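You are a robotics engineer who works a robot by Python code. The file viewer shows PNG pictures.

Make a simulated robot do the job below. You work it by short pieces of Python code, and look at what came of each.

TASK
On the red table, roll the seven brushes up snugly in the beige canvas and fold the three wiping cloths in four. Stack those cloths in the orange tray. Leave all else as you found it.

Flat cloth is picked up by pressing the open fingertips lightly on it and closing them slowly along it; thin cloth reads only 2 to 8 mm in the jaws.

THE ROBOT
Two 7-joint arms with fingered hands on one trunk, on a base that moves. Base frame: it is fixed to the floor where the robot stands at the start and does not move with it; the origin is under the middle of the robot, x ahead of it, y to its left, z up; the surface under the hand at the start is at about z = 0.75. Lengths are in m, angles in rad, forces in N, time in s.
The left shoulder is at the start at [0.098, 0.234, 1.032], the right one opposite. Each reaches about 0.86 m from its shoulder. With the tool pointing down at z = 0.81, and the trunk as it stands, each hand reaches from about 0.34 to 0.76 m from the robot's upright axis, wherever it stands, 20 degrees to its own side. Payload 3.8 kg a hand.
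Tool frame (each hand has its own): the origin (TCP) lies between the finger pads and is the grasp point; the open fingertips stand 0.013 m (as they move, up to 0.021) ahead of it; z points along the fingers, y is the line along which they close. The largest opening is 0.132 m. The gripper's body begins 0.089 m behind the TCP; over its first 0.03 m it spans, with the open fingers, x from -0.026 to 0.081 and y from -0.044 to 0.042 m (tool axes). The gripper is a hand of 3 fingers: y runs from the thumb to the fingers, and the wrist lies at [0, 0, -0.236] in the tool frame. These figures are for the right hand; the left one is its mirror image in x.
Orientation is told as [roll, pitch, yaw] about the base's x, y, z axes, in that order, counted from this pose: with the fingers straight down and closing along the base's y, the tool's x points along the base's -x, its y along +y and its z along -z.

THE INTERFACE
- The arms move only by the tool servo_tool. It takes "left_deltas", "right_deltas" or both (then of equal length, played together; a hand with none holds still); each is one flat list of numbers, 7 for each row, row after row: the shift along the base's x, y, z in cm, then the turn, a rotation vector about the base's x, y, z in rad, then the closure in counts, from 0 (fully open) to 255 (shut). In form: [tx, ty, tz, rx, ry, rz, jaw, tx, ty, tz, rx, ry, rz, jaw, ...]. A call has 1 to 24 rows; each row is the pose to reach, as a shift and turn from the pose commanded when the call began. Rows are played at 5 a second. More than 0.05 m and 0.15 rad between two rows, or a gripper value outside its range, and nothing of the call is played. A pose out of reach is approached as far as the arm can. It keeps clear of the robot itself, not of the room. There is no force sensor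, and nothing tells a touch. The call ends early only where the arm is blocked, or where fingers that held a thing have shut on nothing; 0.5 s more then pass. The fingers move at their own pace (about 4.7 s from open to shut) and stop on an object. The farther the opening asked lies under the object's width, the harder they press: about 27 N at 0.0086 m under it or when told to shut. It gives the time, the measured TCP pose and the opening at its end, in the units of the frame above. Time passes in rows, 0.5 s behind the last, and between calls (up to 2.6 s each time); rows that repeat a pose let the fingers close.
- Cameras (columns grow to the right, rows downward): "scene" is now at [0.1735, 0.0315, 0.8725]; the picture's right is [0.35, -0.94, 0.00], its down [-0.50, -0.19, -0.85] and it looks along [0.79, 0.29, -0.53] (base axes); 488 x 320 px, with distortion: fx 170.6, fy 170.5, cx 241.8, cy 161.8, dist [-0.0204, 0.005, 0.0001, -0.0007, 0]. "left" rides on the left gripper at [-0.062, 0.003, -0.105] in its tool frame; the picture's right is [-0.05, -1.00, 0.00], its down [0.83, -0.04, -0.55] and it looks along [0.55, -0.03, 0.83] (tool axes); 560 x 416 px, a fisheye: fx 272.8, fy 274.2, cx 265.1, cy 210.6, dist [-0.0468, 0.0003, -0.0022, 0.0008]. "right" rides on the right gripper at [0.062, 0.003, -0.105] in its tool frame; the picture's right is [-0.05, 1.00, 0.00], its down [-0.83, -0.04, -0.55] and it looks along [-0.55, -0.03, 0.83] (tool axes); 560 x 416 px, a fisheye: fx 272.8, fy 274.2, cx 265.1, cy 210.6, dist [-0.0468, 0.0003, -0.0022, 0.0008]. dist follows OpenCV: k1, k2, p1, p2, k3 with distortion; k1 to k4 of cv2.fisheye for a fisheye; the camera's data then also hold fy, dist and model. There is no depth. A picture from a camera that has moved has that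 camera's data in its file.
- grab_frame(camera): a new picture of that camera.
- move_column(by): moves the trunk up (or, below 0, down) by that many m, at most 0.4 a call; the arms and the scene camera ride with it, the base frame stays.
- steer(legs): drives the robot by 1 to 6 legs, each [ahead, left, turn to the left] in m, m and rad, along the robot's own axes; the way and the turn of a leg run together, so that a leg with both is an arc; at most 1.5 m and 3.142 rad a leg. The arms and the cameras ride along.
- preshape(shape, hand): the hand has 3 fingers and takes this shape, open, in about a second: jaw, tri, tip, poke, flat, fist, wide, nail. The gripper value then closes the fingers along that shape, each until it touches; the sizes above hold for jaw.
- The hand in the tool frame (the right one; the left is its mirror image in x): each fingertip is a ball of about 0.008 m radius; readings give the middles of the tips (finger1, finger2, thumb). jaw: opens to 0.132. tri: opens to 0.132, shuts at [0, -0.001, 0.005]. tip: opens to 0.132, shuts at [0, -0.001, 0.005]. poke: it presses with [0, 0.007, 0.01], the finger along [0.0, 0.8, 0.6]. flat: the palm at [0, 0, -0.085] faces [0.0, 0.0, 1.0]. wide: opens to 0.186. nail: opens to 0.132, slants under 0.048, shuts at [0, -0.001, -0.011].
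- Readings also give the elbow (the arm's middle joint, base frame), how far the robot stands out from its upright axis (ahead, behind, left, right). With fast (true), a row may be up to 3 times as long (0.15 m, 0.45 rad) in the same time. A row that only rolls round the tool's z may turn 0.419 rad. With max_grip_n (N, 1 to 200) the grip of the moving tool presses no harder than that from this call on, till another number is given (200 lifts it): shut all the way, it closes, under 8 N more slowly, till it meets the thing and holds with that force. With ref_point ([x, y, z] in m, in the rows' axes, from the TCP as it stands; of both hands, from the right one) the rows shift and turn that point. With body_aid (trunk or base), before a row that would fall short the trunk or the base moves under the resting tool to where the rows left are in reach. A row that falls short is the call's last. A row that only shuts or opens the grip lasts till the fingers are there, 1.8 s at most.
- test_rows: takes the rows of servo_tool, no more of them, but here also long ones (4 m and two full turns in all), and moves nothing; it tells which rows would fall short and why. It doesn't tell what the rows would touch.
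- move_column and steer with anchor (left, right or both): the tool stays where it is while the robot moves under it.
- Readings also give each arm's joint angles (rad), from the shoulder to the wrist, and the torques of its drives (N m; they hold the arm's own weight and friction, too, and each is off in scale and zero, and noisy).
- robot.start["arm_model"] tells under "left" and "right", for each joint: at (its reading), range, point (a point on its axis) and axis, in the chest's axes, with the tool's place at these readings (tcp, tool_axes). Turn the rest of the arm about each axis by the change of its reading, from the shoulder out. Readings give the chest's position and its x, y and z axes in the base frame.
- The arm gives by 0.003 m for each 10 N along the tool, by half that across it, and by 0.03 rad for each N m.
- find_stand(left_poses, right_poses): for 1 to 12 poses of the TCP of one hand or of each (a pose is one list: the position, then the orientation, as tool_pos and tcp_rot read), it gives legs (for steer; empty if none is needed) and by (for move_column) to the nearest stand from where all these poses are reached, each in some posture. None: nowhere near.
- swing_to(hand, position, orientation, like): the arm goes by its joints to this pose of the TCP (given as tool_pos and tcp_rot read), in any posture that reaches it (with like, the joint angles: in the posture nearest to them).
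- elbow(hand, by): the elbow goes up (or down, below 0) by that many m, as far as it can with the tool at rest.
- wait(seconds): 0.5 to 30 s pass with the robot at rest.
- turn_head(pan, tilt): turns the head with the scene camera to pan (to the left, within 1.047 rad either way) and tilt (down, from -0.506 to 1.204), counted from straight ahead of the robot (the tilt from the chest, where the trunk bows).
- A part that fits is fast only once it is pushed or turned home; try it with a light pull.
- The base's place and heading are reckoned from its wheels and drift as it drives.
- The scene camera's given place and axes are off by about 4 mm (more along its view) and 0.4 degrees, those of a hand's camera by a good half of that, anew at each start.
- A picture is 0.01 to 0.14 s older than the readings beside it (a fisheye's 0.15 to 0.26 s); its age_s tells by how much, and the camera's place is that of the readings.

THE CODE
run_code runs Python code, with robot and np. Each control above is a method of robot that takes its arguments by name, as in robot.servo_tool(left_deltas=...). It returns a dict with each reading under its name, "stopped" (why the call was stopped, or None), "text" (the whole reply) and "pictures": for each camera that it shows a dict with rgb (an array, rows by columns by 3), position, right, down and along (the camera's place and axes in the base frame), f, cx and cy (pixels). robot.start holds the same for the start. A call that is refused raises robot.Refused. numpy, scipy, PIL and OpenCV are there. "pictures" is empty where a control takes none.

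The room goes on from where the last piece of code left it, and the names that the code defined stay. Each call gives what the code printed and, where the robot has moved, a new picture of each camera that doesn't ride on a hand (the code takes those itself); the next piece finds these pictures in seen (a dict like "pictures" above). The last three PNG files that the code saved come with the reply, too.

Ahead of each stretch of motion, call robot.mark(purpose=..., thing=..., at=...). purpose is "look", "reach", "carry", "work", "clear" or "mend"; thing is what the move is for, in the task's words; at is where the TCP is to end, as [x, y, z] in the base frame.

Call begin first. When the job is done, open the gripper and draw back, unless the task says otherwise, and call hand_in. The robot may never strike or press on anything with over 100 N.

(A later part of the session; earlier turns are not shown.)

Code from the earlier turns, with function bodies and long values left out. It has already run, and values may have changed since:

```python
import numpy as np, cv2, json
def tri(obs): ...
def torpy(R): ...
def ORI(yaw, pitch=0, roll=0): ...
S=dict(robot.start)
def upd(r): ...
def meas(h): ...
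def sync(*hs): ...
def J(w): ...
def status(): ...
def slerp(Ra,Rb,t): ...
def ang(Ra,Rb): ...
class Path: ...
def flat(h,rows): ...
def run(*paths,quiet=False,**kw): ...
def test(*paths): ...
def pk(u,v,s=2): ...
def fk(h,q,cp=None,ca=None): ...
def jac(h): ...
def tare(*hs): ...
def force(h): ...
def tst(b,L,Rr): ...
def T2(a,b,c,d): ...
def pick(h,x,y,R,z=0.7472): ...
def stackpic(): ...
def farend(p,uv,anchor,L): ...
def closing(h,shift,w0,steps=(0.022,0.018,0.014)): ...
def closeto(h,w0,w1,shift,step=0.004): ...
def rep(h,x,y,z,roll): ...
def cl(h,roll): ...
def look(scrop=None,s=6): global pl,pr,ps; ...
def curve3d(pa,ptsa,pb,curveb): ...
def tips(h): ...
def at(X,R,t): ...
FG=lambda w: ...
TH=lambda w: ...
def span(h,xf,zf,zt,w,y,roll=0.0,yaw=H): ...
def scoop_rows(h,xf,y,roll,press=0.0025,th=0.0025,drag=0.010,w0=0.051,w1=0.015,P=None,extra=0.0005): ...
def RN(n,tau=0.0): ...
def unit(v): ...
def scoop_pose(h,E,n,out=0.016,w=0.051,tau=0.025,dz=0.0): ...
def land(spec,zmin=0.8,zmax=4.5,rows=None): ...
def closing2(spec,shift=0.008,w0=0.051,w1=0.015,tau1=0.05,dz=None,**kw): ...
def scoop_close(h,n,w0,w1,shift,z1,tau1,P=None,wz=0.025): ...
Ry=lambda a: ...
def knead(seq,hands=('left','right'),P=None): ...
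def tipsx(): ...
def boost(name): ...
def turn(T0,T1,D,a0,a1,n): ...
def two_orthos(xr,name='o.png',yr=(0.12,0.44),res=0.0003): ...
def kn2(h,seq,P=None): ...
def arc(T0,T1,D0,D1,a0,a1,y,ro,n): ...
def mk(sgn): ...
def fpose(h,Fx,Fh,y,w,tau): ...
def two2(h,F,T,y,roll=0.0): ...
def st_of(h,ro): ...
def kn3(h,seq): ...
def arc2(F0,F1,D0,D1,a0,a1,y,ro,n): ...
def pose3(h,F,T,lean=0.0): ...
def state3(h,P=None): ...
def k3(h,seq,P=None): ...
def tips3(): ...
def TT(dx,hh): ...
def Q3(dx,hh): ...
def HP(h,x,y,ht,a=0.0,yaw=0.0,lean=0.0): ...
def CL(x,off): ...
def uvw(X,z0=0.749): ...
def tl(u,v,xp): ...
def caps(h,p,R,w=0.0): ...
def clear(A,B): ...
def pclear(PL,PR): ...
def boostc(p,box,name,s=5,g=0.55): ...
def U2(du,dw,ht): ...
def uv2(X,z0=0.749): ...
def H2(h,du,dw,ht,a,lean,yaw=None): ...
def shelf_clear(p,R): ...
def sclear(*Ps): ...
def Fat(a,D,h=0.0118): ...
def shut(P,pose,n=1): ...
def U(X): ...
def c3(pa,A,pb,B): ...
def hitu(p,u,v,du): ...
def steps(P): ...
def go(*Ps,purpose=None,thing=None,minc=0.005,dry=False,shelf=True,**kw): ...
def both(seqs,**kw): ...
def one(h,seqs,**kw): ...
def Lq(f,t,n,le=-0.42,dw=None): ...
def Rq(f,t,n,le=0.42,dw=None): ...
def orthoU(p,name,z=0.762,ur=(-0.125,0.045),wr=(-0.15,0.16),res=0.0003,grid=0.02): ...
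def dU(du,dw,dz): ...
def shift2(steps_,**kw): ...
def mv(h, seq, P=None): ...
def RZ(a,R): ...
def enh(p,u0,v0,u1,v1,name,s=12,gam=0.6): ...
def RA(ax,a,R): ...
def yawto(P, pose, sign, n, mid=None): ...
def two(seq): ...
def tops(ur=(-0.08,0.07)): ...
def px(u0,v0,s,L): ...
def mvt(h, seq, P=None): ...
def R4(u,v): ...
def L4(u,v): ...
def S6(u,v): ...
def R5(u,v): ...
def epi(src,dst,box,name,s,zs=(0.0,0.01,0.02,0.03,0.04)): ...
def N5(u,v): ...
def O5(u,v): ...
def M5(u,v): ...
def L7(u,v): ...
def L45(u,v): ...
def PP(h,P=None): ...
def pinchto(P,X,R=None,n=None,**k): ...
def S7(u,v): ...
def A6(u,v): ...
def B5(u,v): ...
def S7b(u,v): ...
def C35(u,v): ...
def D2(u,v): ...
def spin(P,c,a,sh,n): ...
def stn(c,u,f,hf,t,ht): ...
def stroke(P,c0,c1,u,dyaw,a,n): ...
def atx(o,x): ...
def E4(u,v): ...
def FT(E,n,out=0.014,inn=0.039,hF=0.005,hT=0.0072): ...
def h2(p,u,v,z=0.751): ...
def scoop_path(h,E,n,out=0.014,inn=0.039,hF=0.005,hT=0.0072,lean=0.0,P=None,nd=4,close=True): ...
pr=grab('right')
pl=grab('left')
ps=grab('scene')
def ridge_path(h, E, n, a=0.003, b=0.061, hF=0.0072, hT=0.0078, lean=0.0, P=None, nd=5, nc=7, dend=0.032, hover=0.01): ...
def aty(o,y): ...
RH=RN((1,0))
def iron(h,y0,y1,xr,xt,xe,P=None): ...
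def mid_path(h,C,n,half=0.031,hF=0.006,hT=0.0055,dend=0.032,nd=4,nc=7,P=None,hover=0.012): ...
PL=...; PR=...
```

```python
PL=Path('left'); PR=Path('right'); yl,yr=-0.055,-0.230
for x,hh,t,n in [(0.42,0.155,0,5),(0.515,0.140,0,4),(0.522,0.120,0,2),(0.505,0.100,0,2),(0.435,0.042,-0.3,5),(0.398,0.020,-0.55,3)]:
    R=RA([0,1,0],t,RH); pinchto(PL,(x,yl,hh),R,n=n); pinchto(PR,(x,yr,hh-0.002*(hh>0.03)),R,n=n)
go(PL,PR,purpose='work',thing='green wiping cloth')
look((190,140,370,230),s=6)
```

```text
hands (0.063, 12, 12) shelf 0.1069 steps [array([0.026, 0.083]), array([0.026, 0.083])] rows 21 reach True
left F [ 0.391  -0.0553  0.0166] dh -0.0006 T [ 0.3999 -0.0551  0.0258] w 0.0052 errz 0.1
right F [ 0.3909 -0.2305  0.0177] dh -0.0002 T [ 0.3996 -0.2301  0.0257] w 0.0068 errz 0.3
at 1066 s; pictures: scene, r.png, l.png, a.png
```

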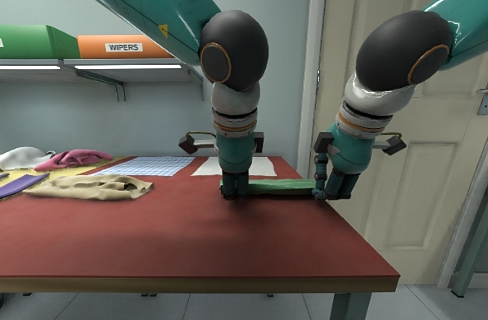

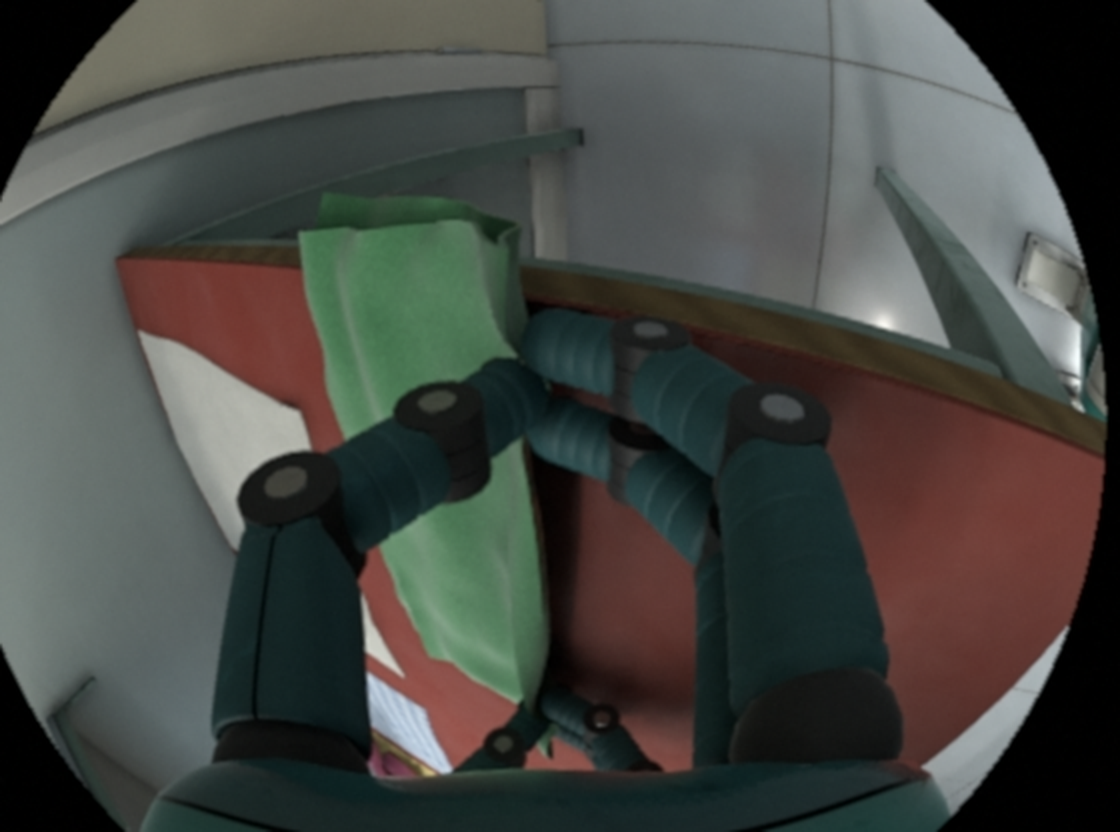

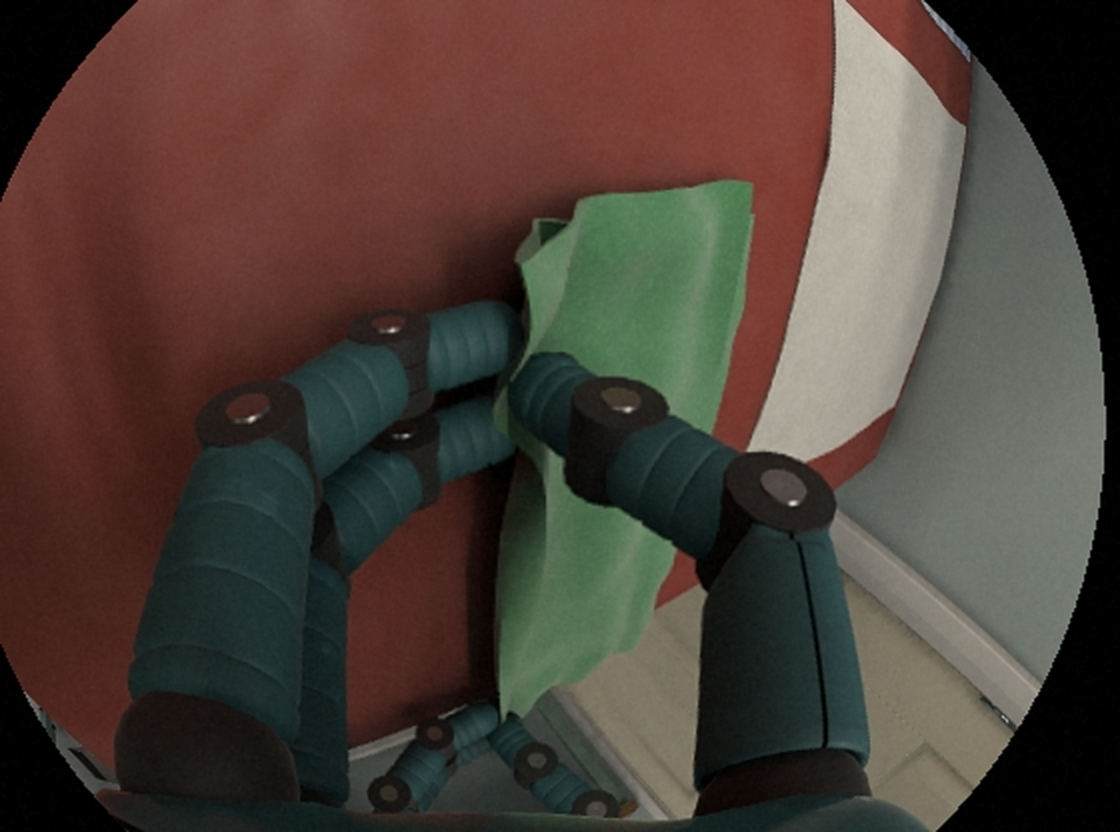

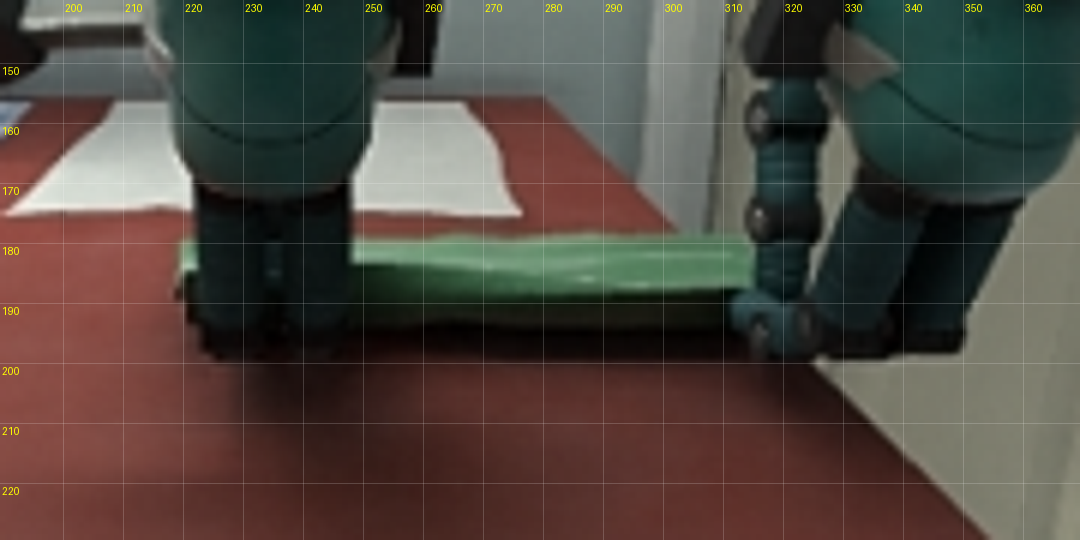

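```python
PL=k3('left',[((0.388,yl,0.0155),(0.420,yl,0.036),0,6),((0.362,yl,0.018),(0.398,yl,0.042),0,3),((0.375,yl,0.065),(0.425,yl,0.07),0,5)])
PR=k3('right',[((0.388,yr,0.0160),(0.420,yr,0.036),0,6),((0.362,yr,0.018),(0.398,yr,0.042),0,3),((0.375,yr,0.065),(0.425,yr,0.07),0,5)])
go(PL,PR,purpose='clear',thing='green wiping cloth')
look((190,140,370,230),s=6)
```

```text
hands (0.063, 12, 12) shelf 0.1995 steps [array([0.009, 0.108]), array([0.009, 0.108])] rows 14 reach True
left F [ 0.3749 -0.0554  0.0658] dh -0.0001 T [ 0.4241 -0.0559  0.0707] w 0.0319 errz 0.4
right F [ 0.3752 -0.2291  0.0661] dh 0.0015 T [ 0.4244 -0.2294  0.0701] w 0.0311 errz -0.1
at 1069 s; pictures: scene, r.png, l.png, a.png
```

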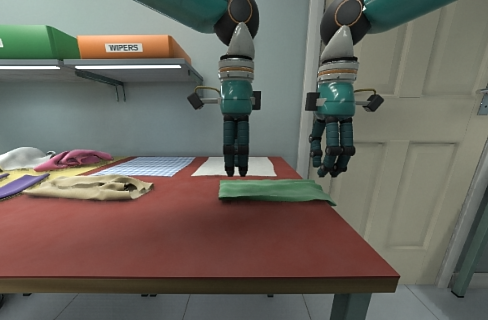

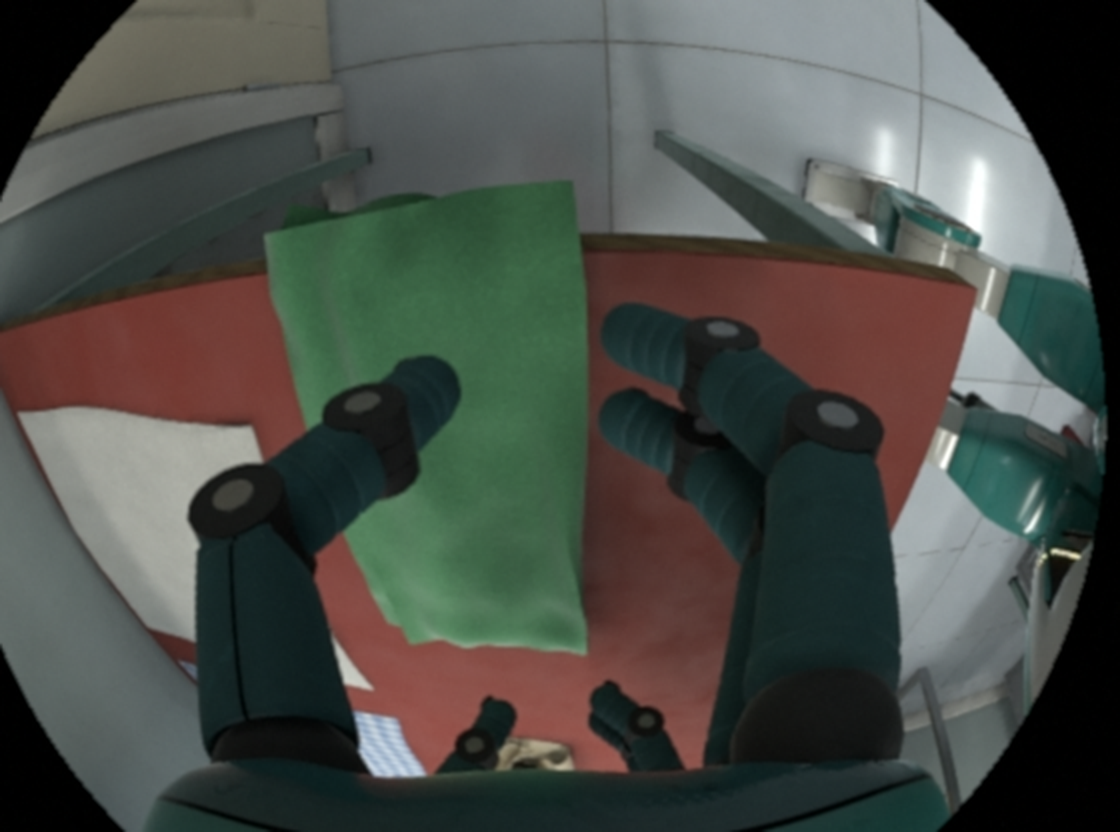

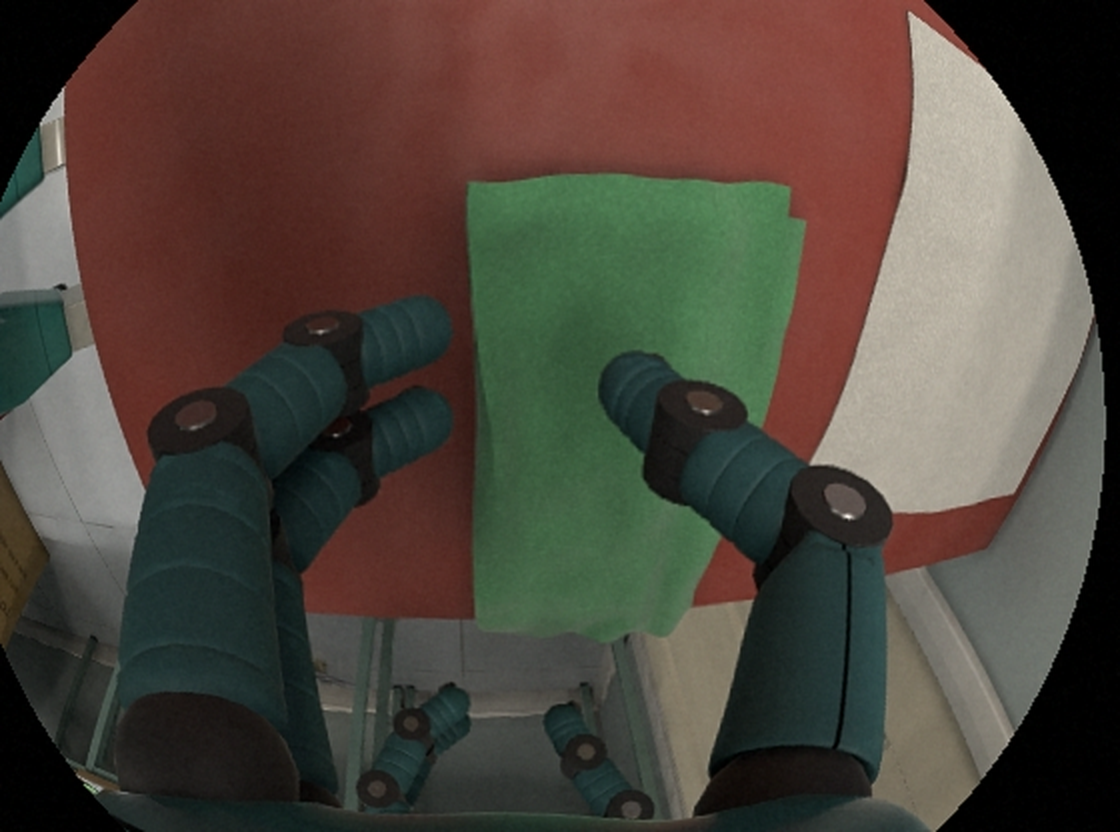

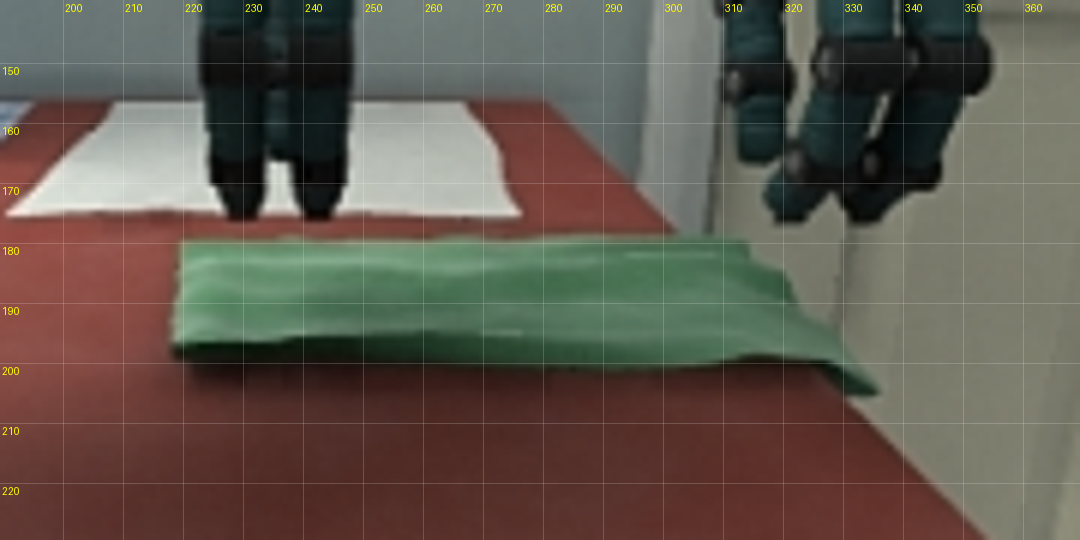

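```python
print('left end: spine',h2(pl,468,184,0.755),'mid',h2(pl,600,174,0.755),'top corner',h2(pl,790,187,0.752),'bottom corner',h2(pl,807,221,0.750))
print('right end: spine',h2(pr,573,181,0.748),'mid',h2(pr,430,198,0.756),'top corner',h2(pr,265,236,0.756),'bottom corner',h2(pr,290,208,0.75))
print('table edge',h2(pr,585,250,0.7505),h2(pr,265,273,0.7505),'spine',h2(pr,588,350,0.755),h2(pr,582,560,0.755),h2(pl,474,500,0.755))
print('tri',tri([(pr,573/2,181/2),(ps,336,205)]),tri([(pr,265/2,236/2),(ps,314,179.5)]))
print('left end by right cam',h2(pr,586,654,0.755),h2(pr,490,648,0.755),h2(pr,412,643,0.755))
```

```text
left end: spine [ 0.3818 -0.02    0.755 ] mid [ 0.4224 -0.0151  0.755 ] top corner [ 0.4921 -0.0104  0.752 ] bottom corner [ 0.5034 -0.0221  0.75  ]
right end: spine [ 0.3883 -0.2658  0.748 ] mid [ 0.4342 -0.264   0.756 ] top corner [ 0.4983 -0.2588  0.756 ] bottom corner [ 0.489  -0.2666  0.75  ]
table edge [ 0.385  -0.2423  0.7505] [ 0.5053 -0.2431  0.7505] spine [ 0.3844 -0.207   0.755 ] [ 0.3859 -0.0985  0.755 ] [ 0.3833 -0.1466  0.755 ]
tri (array([ 0.38942356, -0.26243147,  0.73725157]), [0.002079123165653701, 0.002079123165653782]) (array([ 0.50005998, -0.25837859,  0.7529938 ]), [0.00019319025122174202, 0.00019319025122179167])
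left end by right cam [ 0.382  -0.0128  0.755 ] [ 0.4384 -0.0174  0.755 ] [ 0.4866 -0.0168  0.755 ]
at 1069 s; pictures: none, as the robot has not moved
```

```python
xc=0.441
PR=Path('right'); yawto(PR,pose3('right',(xc,-0.286,0.022),(xc,-0.228,0.042),0.0),+1,13,mid=(0,-0.005,0.02))
PL=Path('left').to(*pose3('left',(0.31,0.20,0.13),(0.36,0.20,0.13),0.0),via=[[0.40,0.0,0.88]],n=13)
go(PR,PL,purpose='reach',thing='green wiping cloth')
look((190,140,380,240),s=6)
```

```text
hands (0.0824, 12, 12) shelf 0.1677 steps [array([0.008, 0.122]), array([0.021, 0.008])] rows 13 reach True
left F [0.3097 0.2001 0.1302] dh -0.0007 T [0.3601 0.2002 0.1307] w 0.0319 errz 0.2
right F [ 0.4412 -0.285   0.0215] dh -0.0011 T [ 0.4401 -0.2284  0.0419] w 0.0421 errz -0.7
at 1072 s; pictures: scene, r.png, l.png, a.png
```

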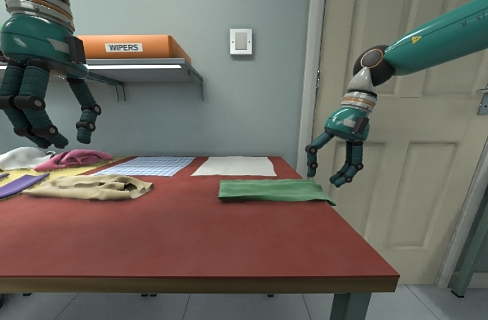

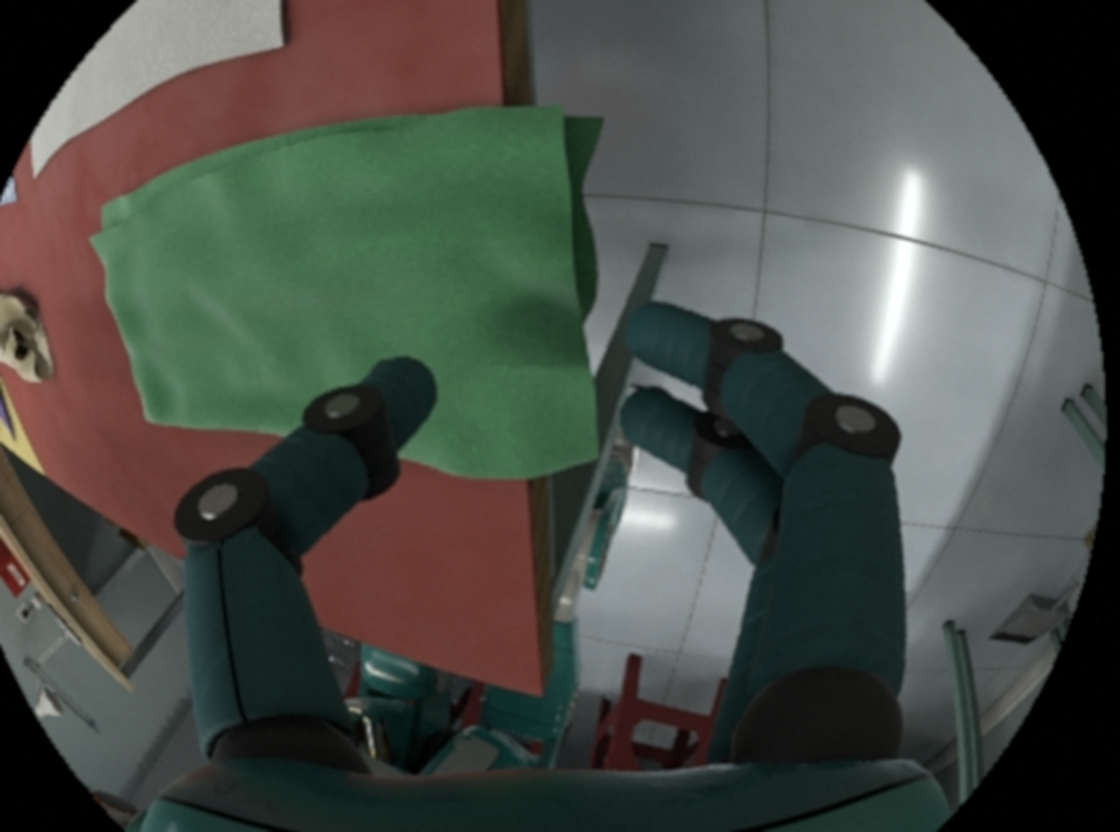

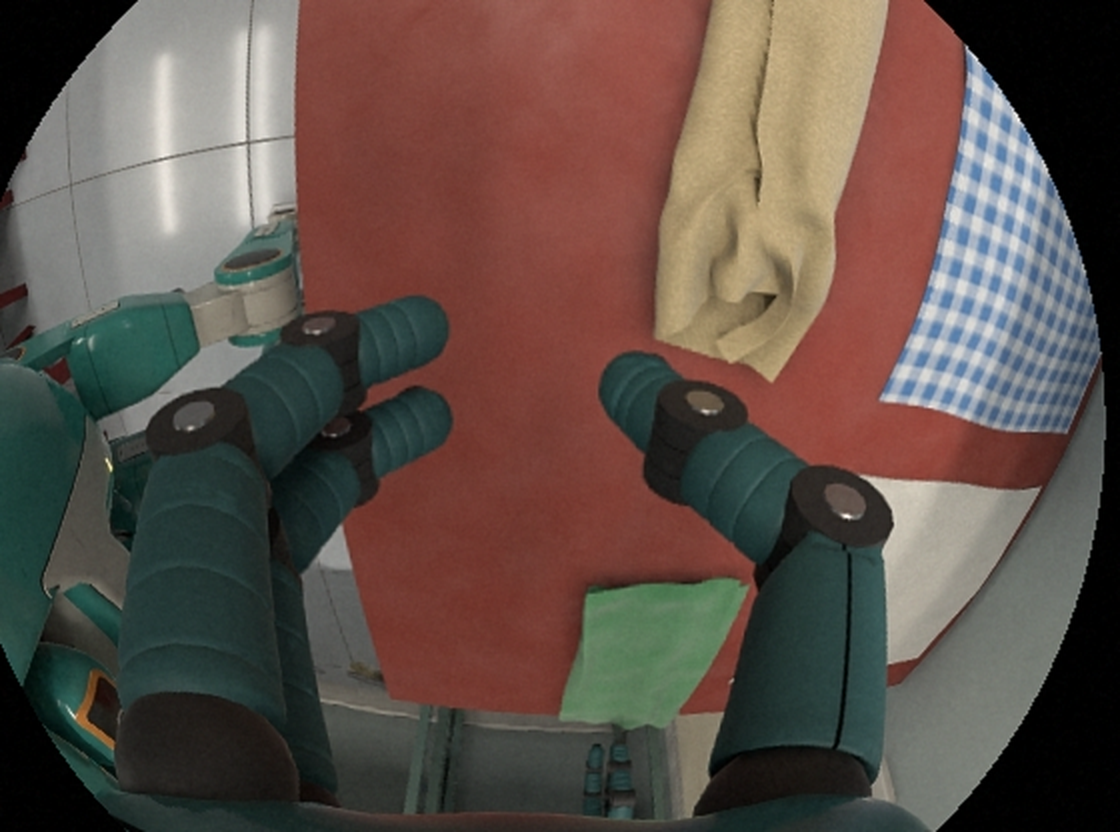

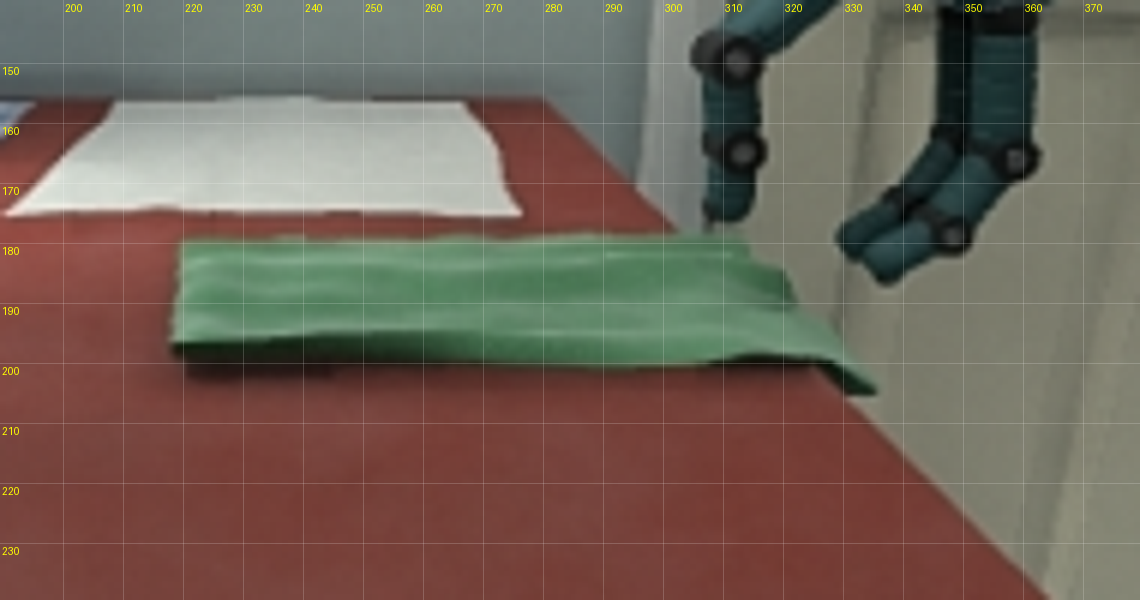

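```python
print('table edge',h2(pr,502,105,0.7505),h2(pr,529,480,0.7505))
print('top end',h2(pr,562,107,0.755),h2(pr,577,270,0.755),h2(pr,586,340,0.752),h2(pr,598,455,0.742))
print('bottom end',h2(pr,604,118,0.750),h2(pr,599,270,0.750))
```

```text
table edge [ 0.5039 -0.2435  0.7505] [ 0.3831 -0.2442  0.7505]
top end [ 0.5027 -0.2603  0.755 ] [ 0.46   -0.2628  0.755 ] [ 0.4386 -0.2643  0.752 ] [ 0.3916 -0.2665  0.742 ]
bottom end [ 0.4997 -0.2695  0.75  ] [ 0.4587 -0.2676  0.75  ]
at 1072 s; pictures: none, as the robot has not moved
```

```python
def hook(h,xc,ye,hT=0.0115,P=None,tin=0.013):
    # ye: table edge; fingers dip outside, come up under the overhang and meet the thumb
    T=lambda z:(xc,ye+tin,z)
    return k3(h,[((xc,ye-0.039,-0.018),T(hT+0.007),0,4),((xc,ye-0.0145,-0.016),T(hT+0.002),0,4),((xc,ye-0.0125,0.008),T(hT),0,6)],P)
PR=hook('right',xc,-0.244); PR.hold(3,255)
go(PR,purpose='reach',thing='green wiping cloth',max_grip_n=10)
look((190,140,380,240),s=6)
```

```text
hands (0.3802, 12, 9) shelf 0.3322 steps [array([0.008, 0.161])] rows 17 reach True
NOT RUN
at 1072 s; pictures: scene, r.png, l.png, a.png
```

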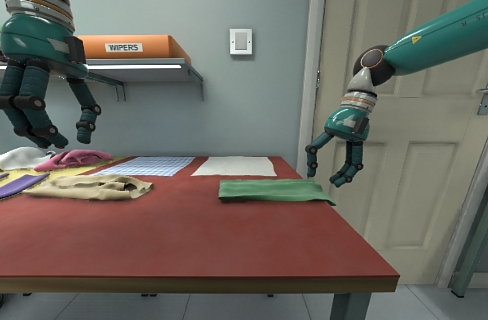

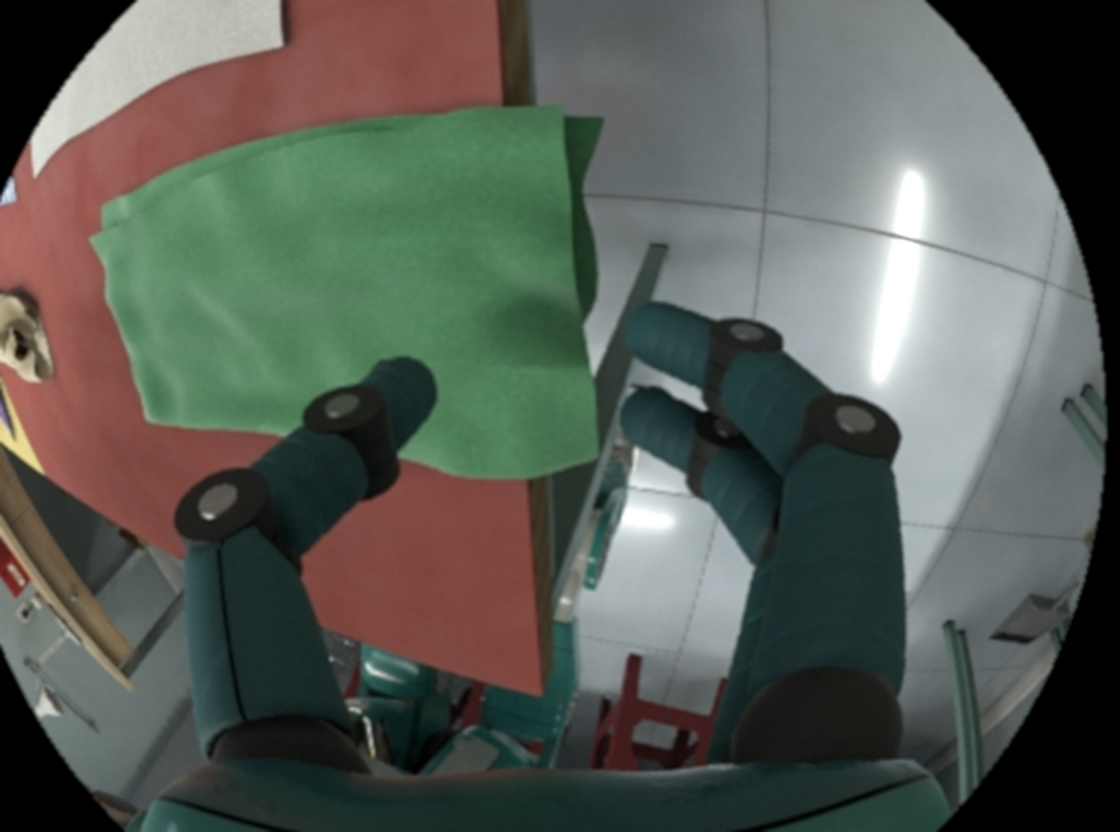

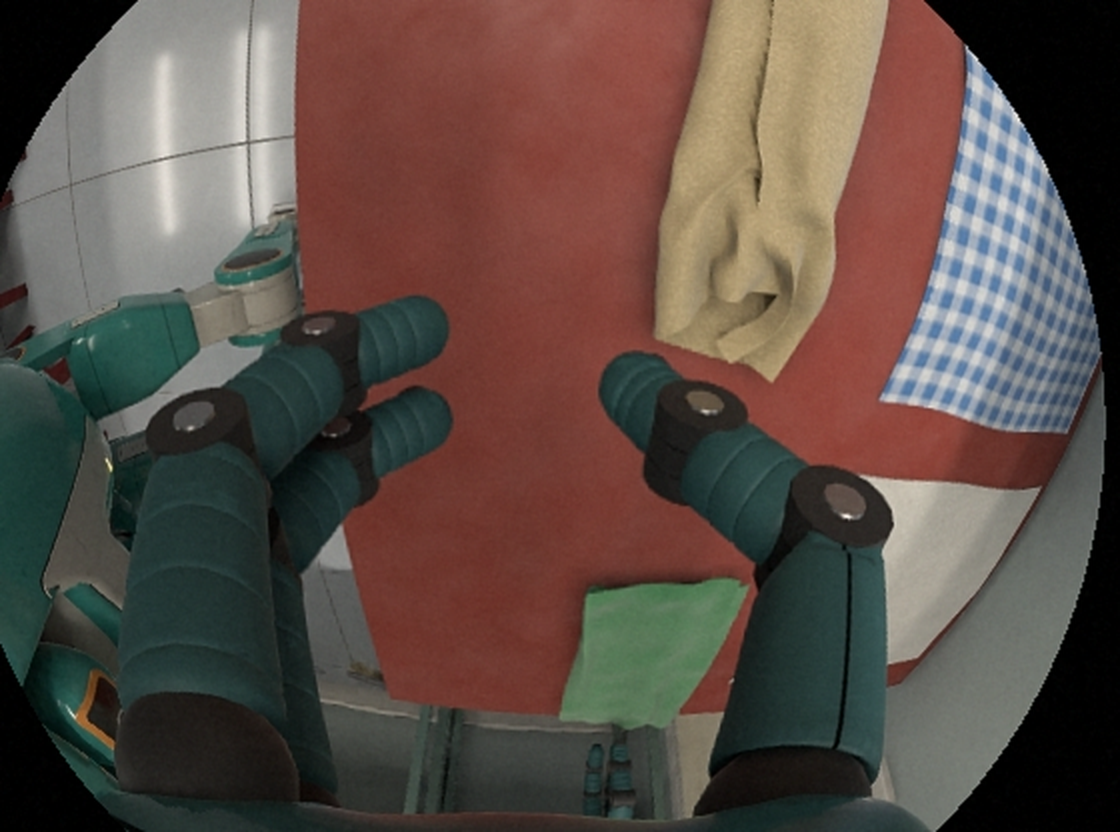

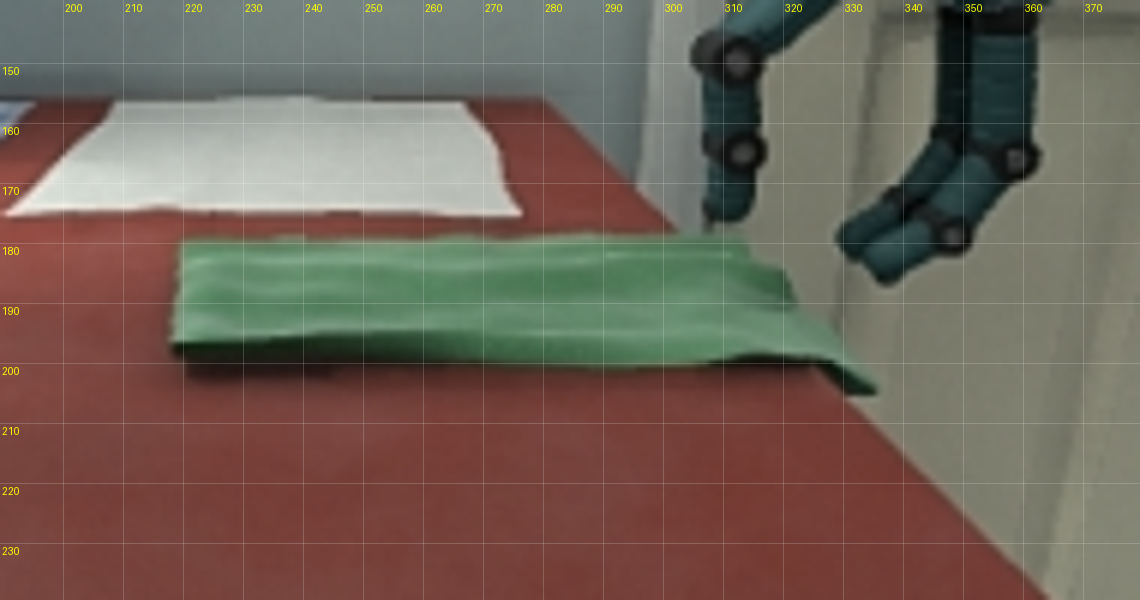

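```python
def hook(h,xc,ye,hT=0.0115,P=None,tin=0.013):
    T=lambda z:(xc,ye+tin,z)
    return k3(h,[((xc,ye-0.039,-0.018),T(hT+0.007),0,4),((xc,ye-0.0150,-0.015),T(hT+0.002),0,4),((xc,ye-0.0130,0.007),T(hT),0,7)],P)
PR=hook('right',xc,-0.244); PR.hold(3,255)
go(PR,purpose='reach',thing='green wiping cloth',max_grip_n=10)
look((190,140,380,240),s=6)
```

```text
hands (0.3845, 12, 9) shelf 0.3406 steps [array([0.008, 0.124])] rows 18 reach True
left F [0.3096 0.2    0.13  ] dh -0.0007 T [0.36   0.2001 0.1304] w 0.0319 errz 0.0
right F [ 0.4407 -0.252   0.0093] dh -0.0007 T [ 0.4402 -0.2397  0.0128] w 0.0049 errz -0.0
at 1076 s; pictures: scene, r.png, l.png, a.png
```

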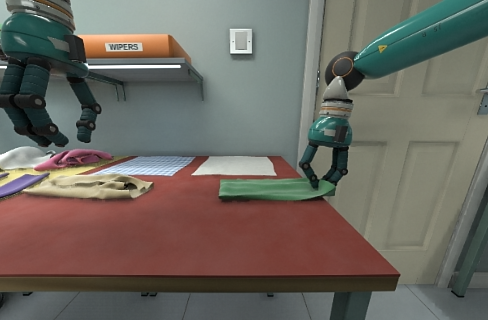

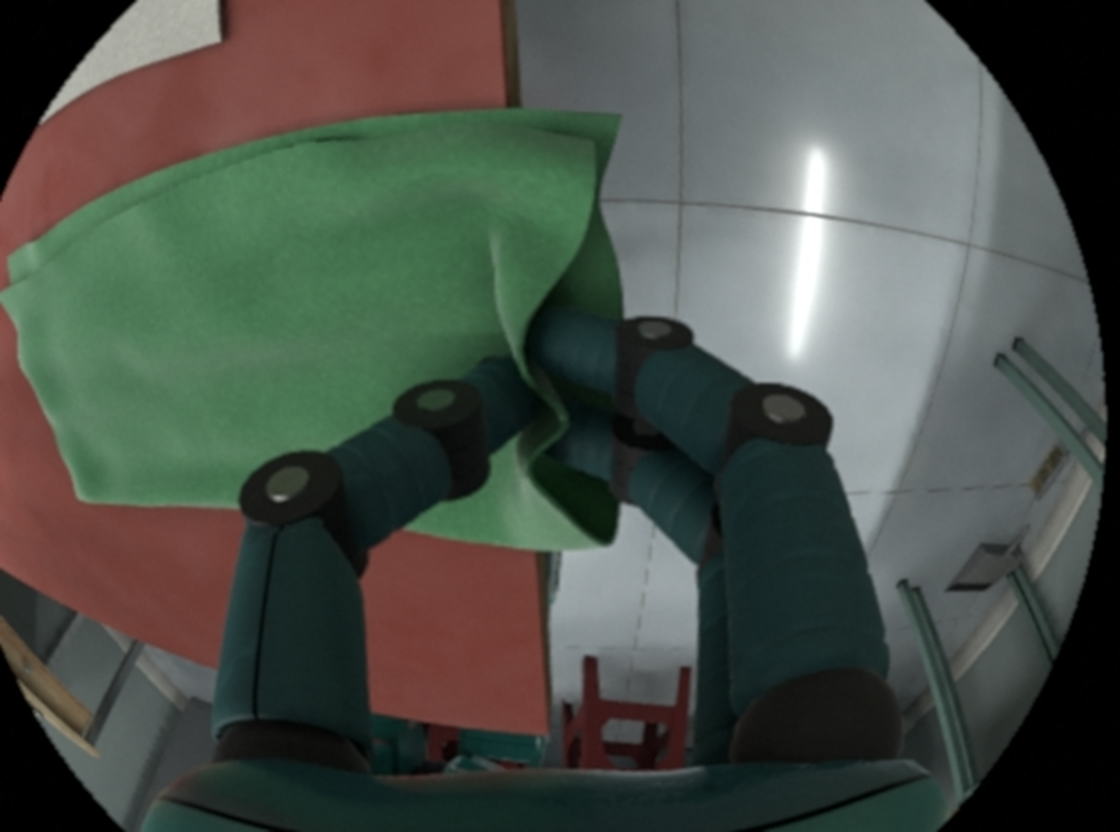

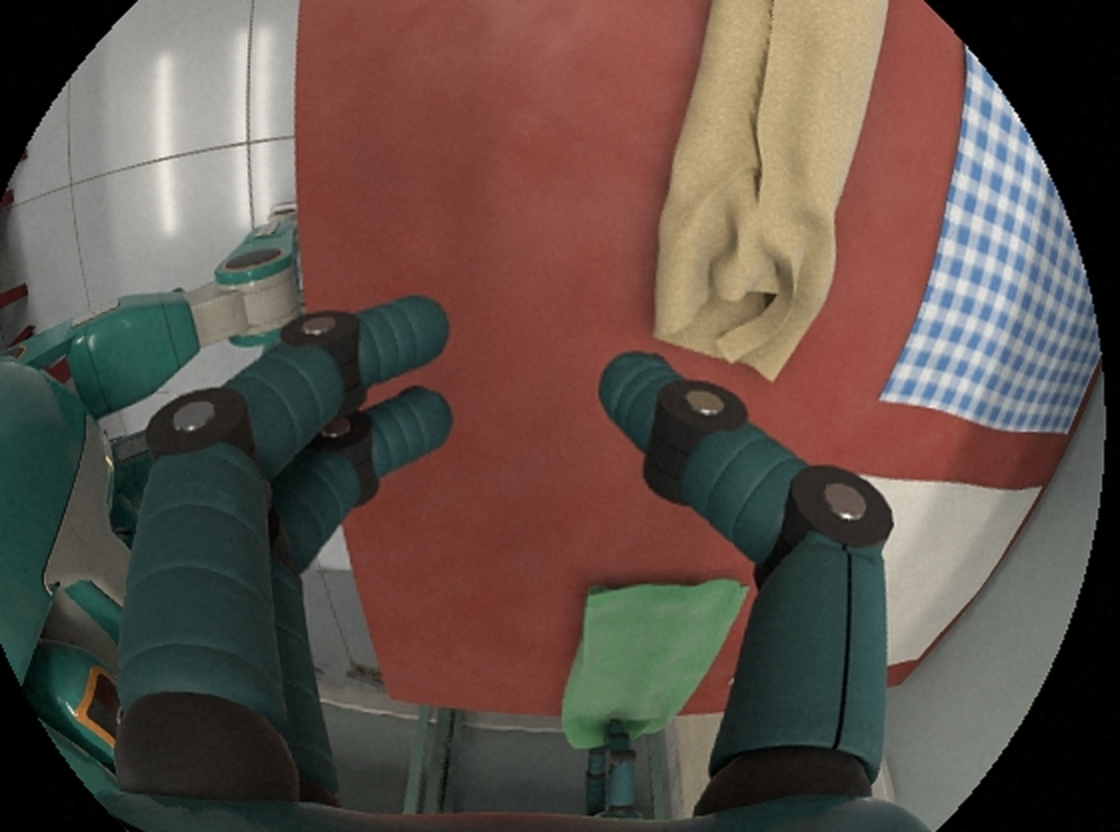

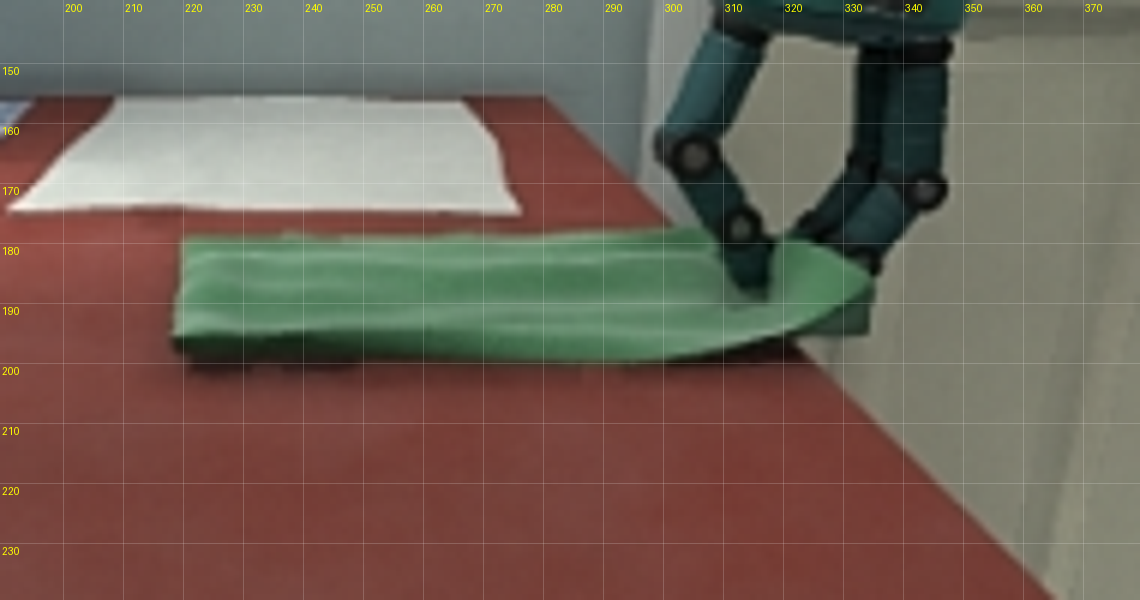

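```python
print('bottom end',h2(pr,620,115,0.750),h2(pr,601,205,0.750),h2(pr,622,300,0.750),h2(pr,612,535,0.752),'edge',h2(pr,505,107,0.7505))
PR=k3('right',[((xc,-0.262,0.011),(xc,-0.232,0.0135),0,3),((xc,-0.287,0.008),(xc,-0.228,0.016),0,5),((xc,-0.287,-0.028),(xc,-0.226,0.016),0,5),((xc,-0.2575,-0.028),(xc,-0.226,0.016),0,5),((xc,-0.2555,-0.004),(xc,-0.228,0.014),0,5)])
go(PR,purpose='mend',thing='green wiping cloth',max_grip_n=10)
look((270,150,370,230),s=10)
```

```text
bottom end [ 0.5008 -0.2664  0.75  ] [ 0.4802 -0.2619  0.75  ] [ 0.4575 -0.2666  0.75  ] [ 0.3835 -0.2665  0.752 ] edge [ 0.5032 -0.2422  0.7505]
hands (0.3755, 12, 10) shelf 0.3249 steps [array([0.004, 0.116])] rows 23 reach True
left F [0.3096 0.2001 0.13  ] dh -0.0007 T [0.36   0.2002 0.1304] w 0.0319 errz 0.0
right F [ 4.414e-01 -2.532e-01  1.000e-04] dh -0.0014 T [ 0.4404 -0.2362  0.0136] w 0.0171 errz -0.1
at 1082 s; pictures: scene, r.png, l.png, a.png
```

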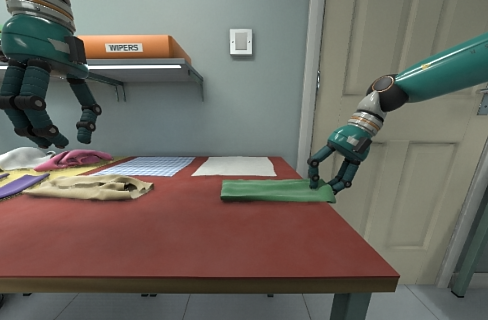

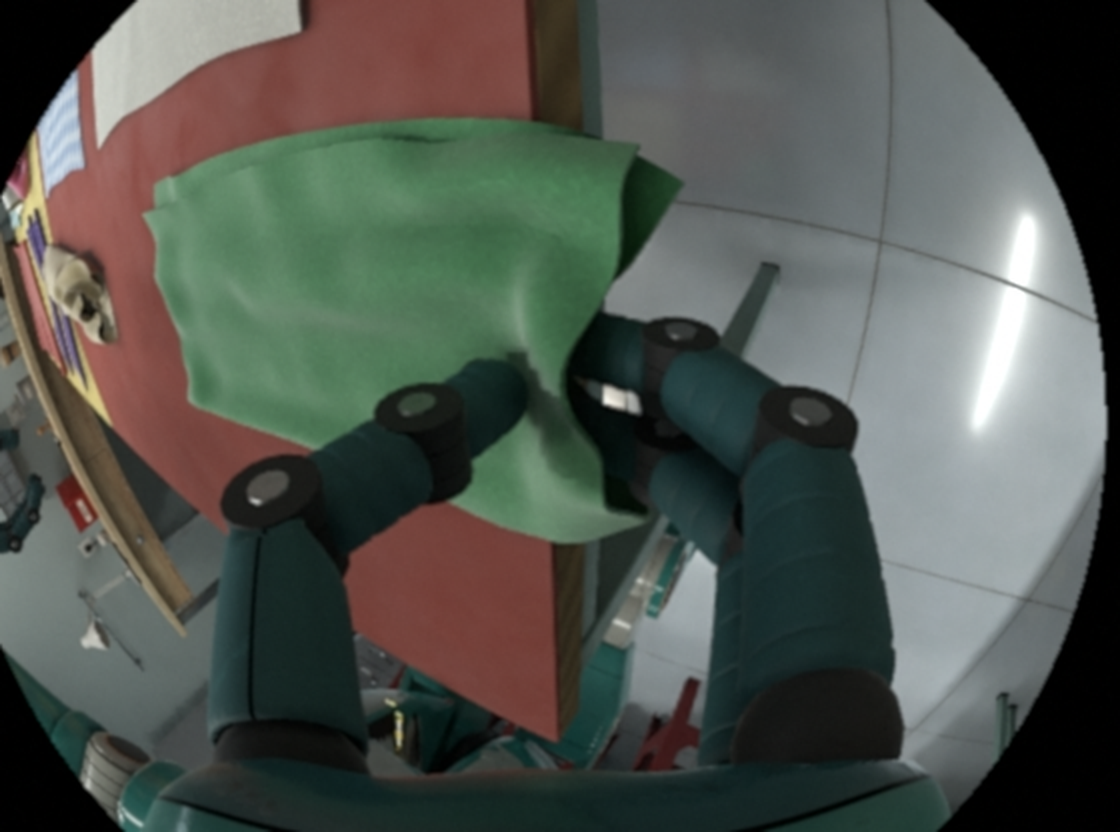

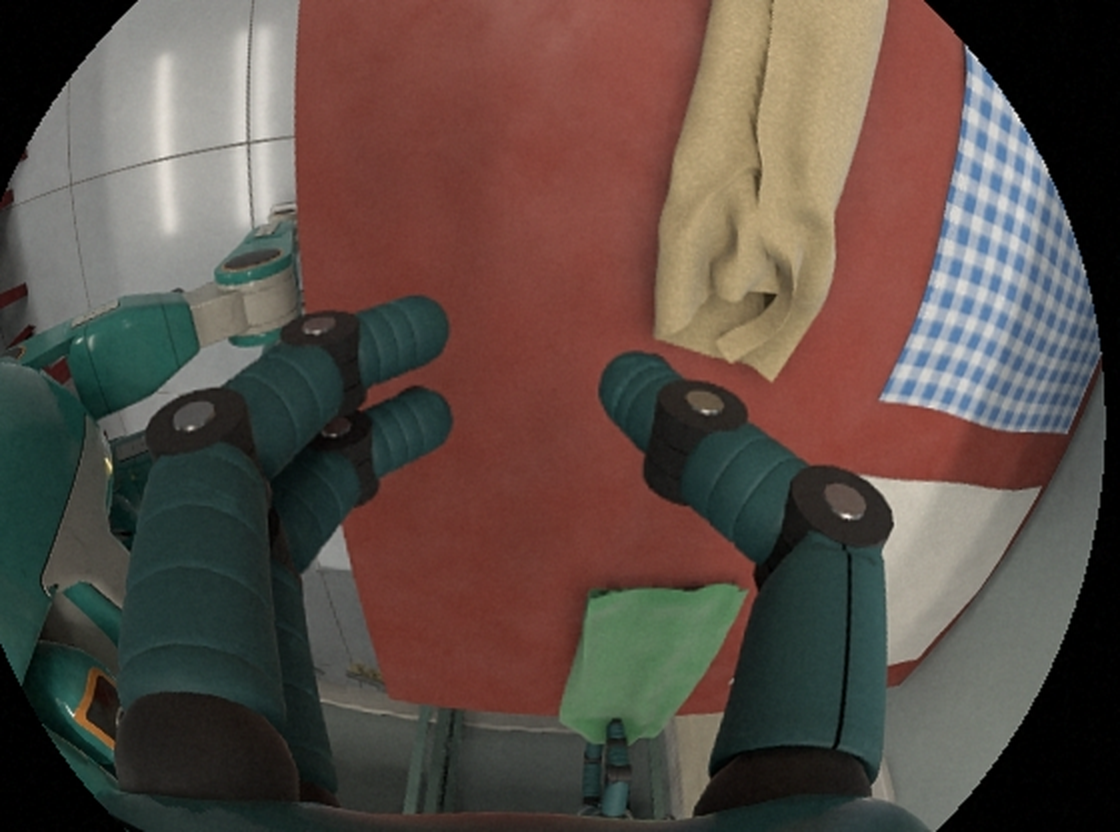

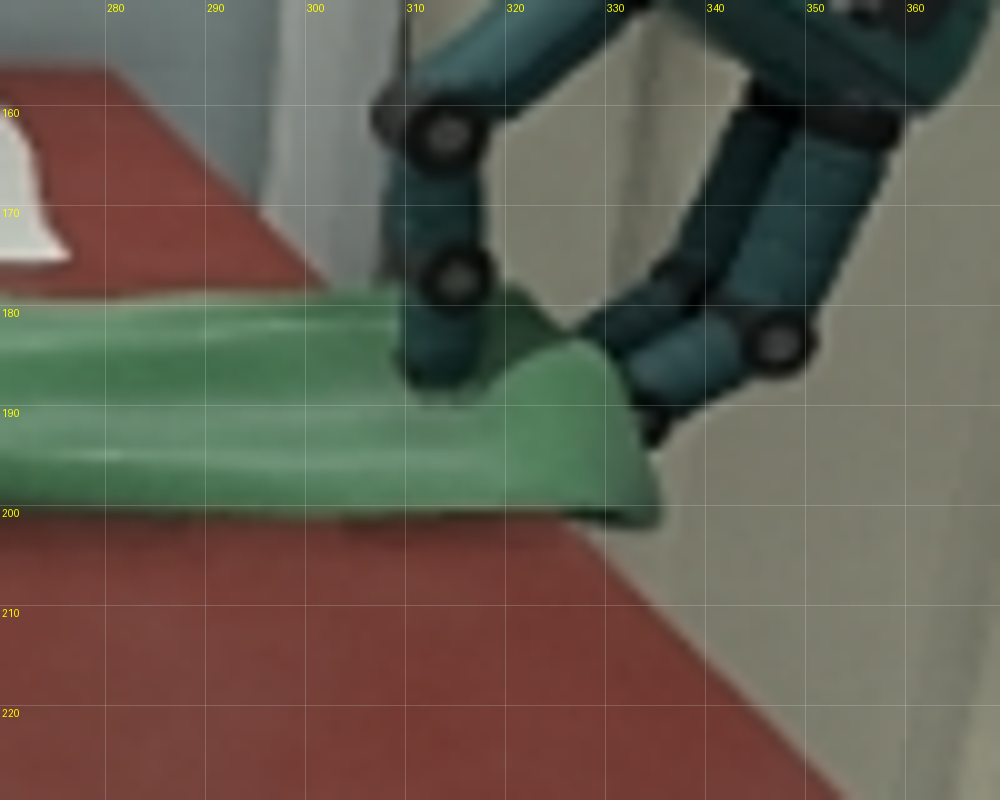

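```python
PR=k3('right',[((xc,-0.2545,0.002),(xc,-0.232,0.017),0,2)]); PR.hold(3,255)
RP=RN((0,1))   # fingers on the -y side
RX=lambda t,R=None: RA([1,0,0],-t,RP if R is None else R)   # t>0: wrist towards +y
print(np.round(RX(0.5)[:,2],2),np.round(PR.R[:,2],2),PP('right',PR))
for y,hh,t,n in [(-0.238,0.035,-0.45,2),(-0.205,0.080,-0.15,3),(-0.150,0.103,0.15,3)]:
    pinchto(PR,(xc,y,hh),RX(t),n=n)
go(PR,purpose='work',thing='green wiping cloth',max_grip_n=10)
look((190,110,380,230),s=6)
```

```text
[ 0.   -0.48 -0.88] [ 0.    0.51 -0.86] [ 0.441      -0.24337692  0.00971538]
hands (0.2509, 12, 9) shelf 0.2 steps [array([0.02, 0.1 ])] rows 13 reach True
left F [0.3096 0.1999 0.1301] dh -0.0006 T [0.36   0.2    0.1304] w 0.0319 errz 0.0
right F [ 0.4402 -0.1587  0.1019] dh 0.0004 T [ 0.4396 -0.1426  0.1019] w 0.0 errz 0.4
at 1087 s; pictures: scene, r.png, l.png, a.png
```

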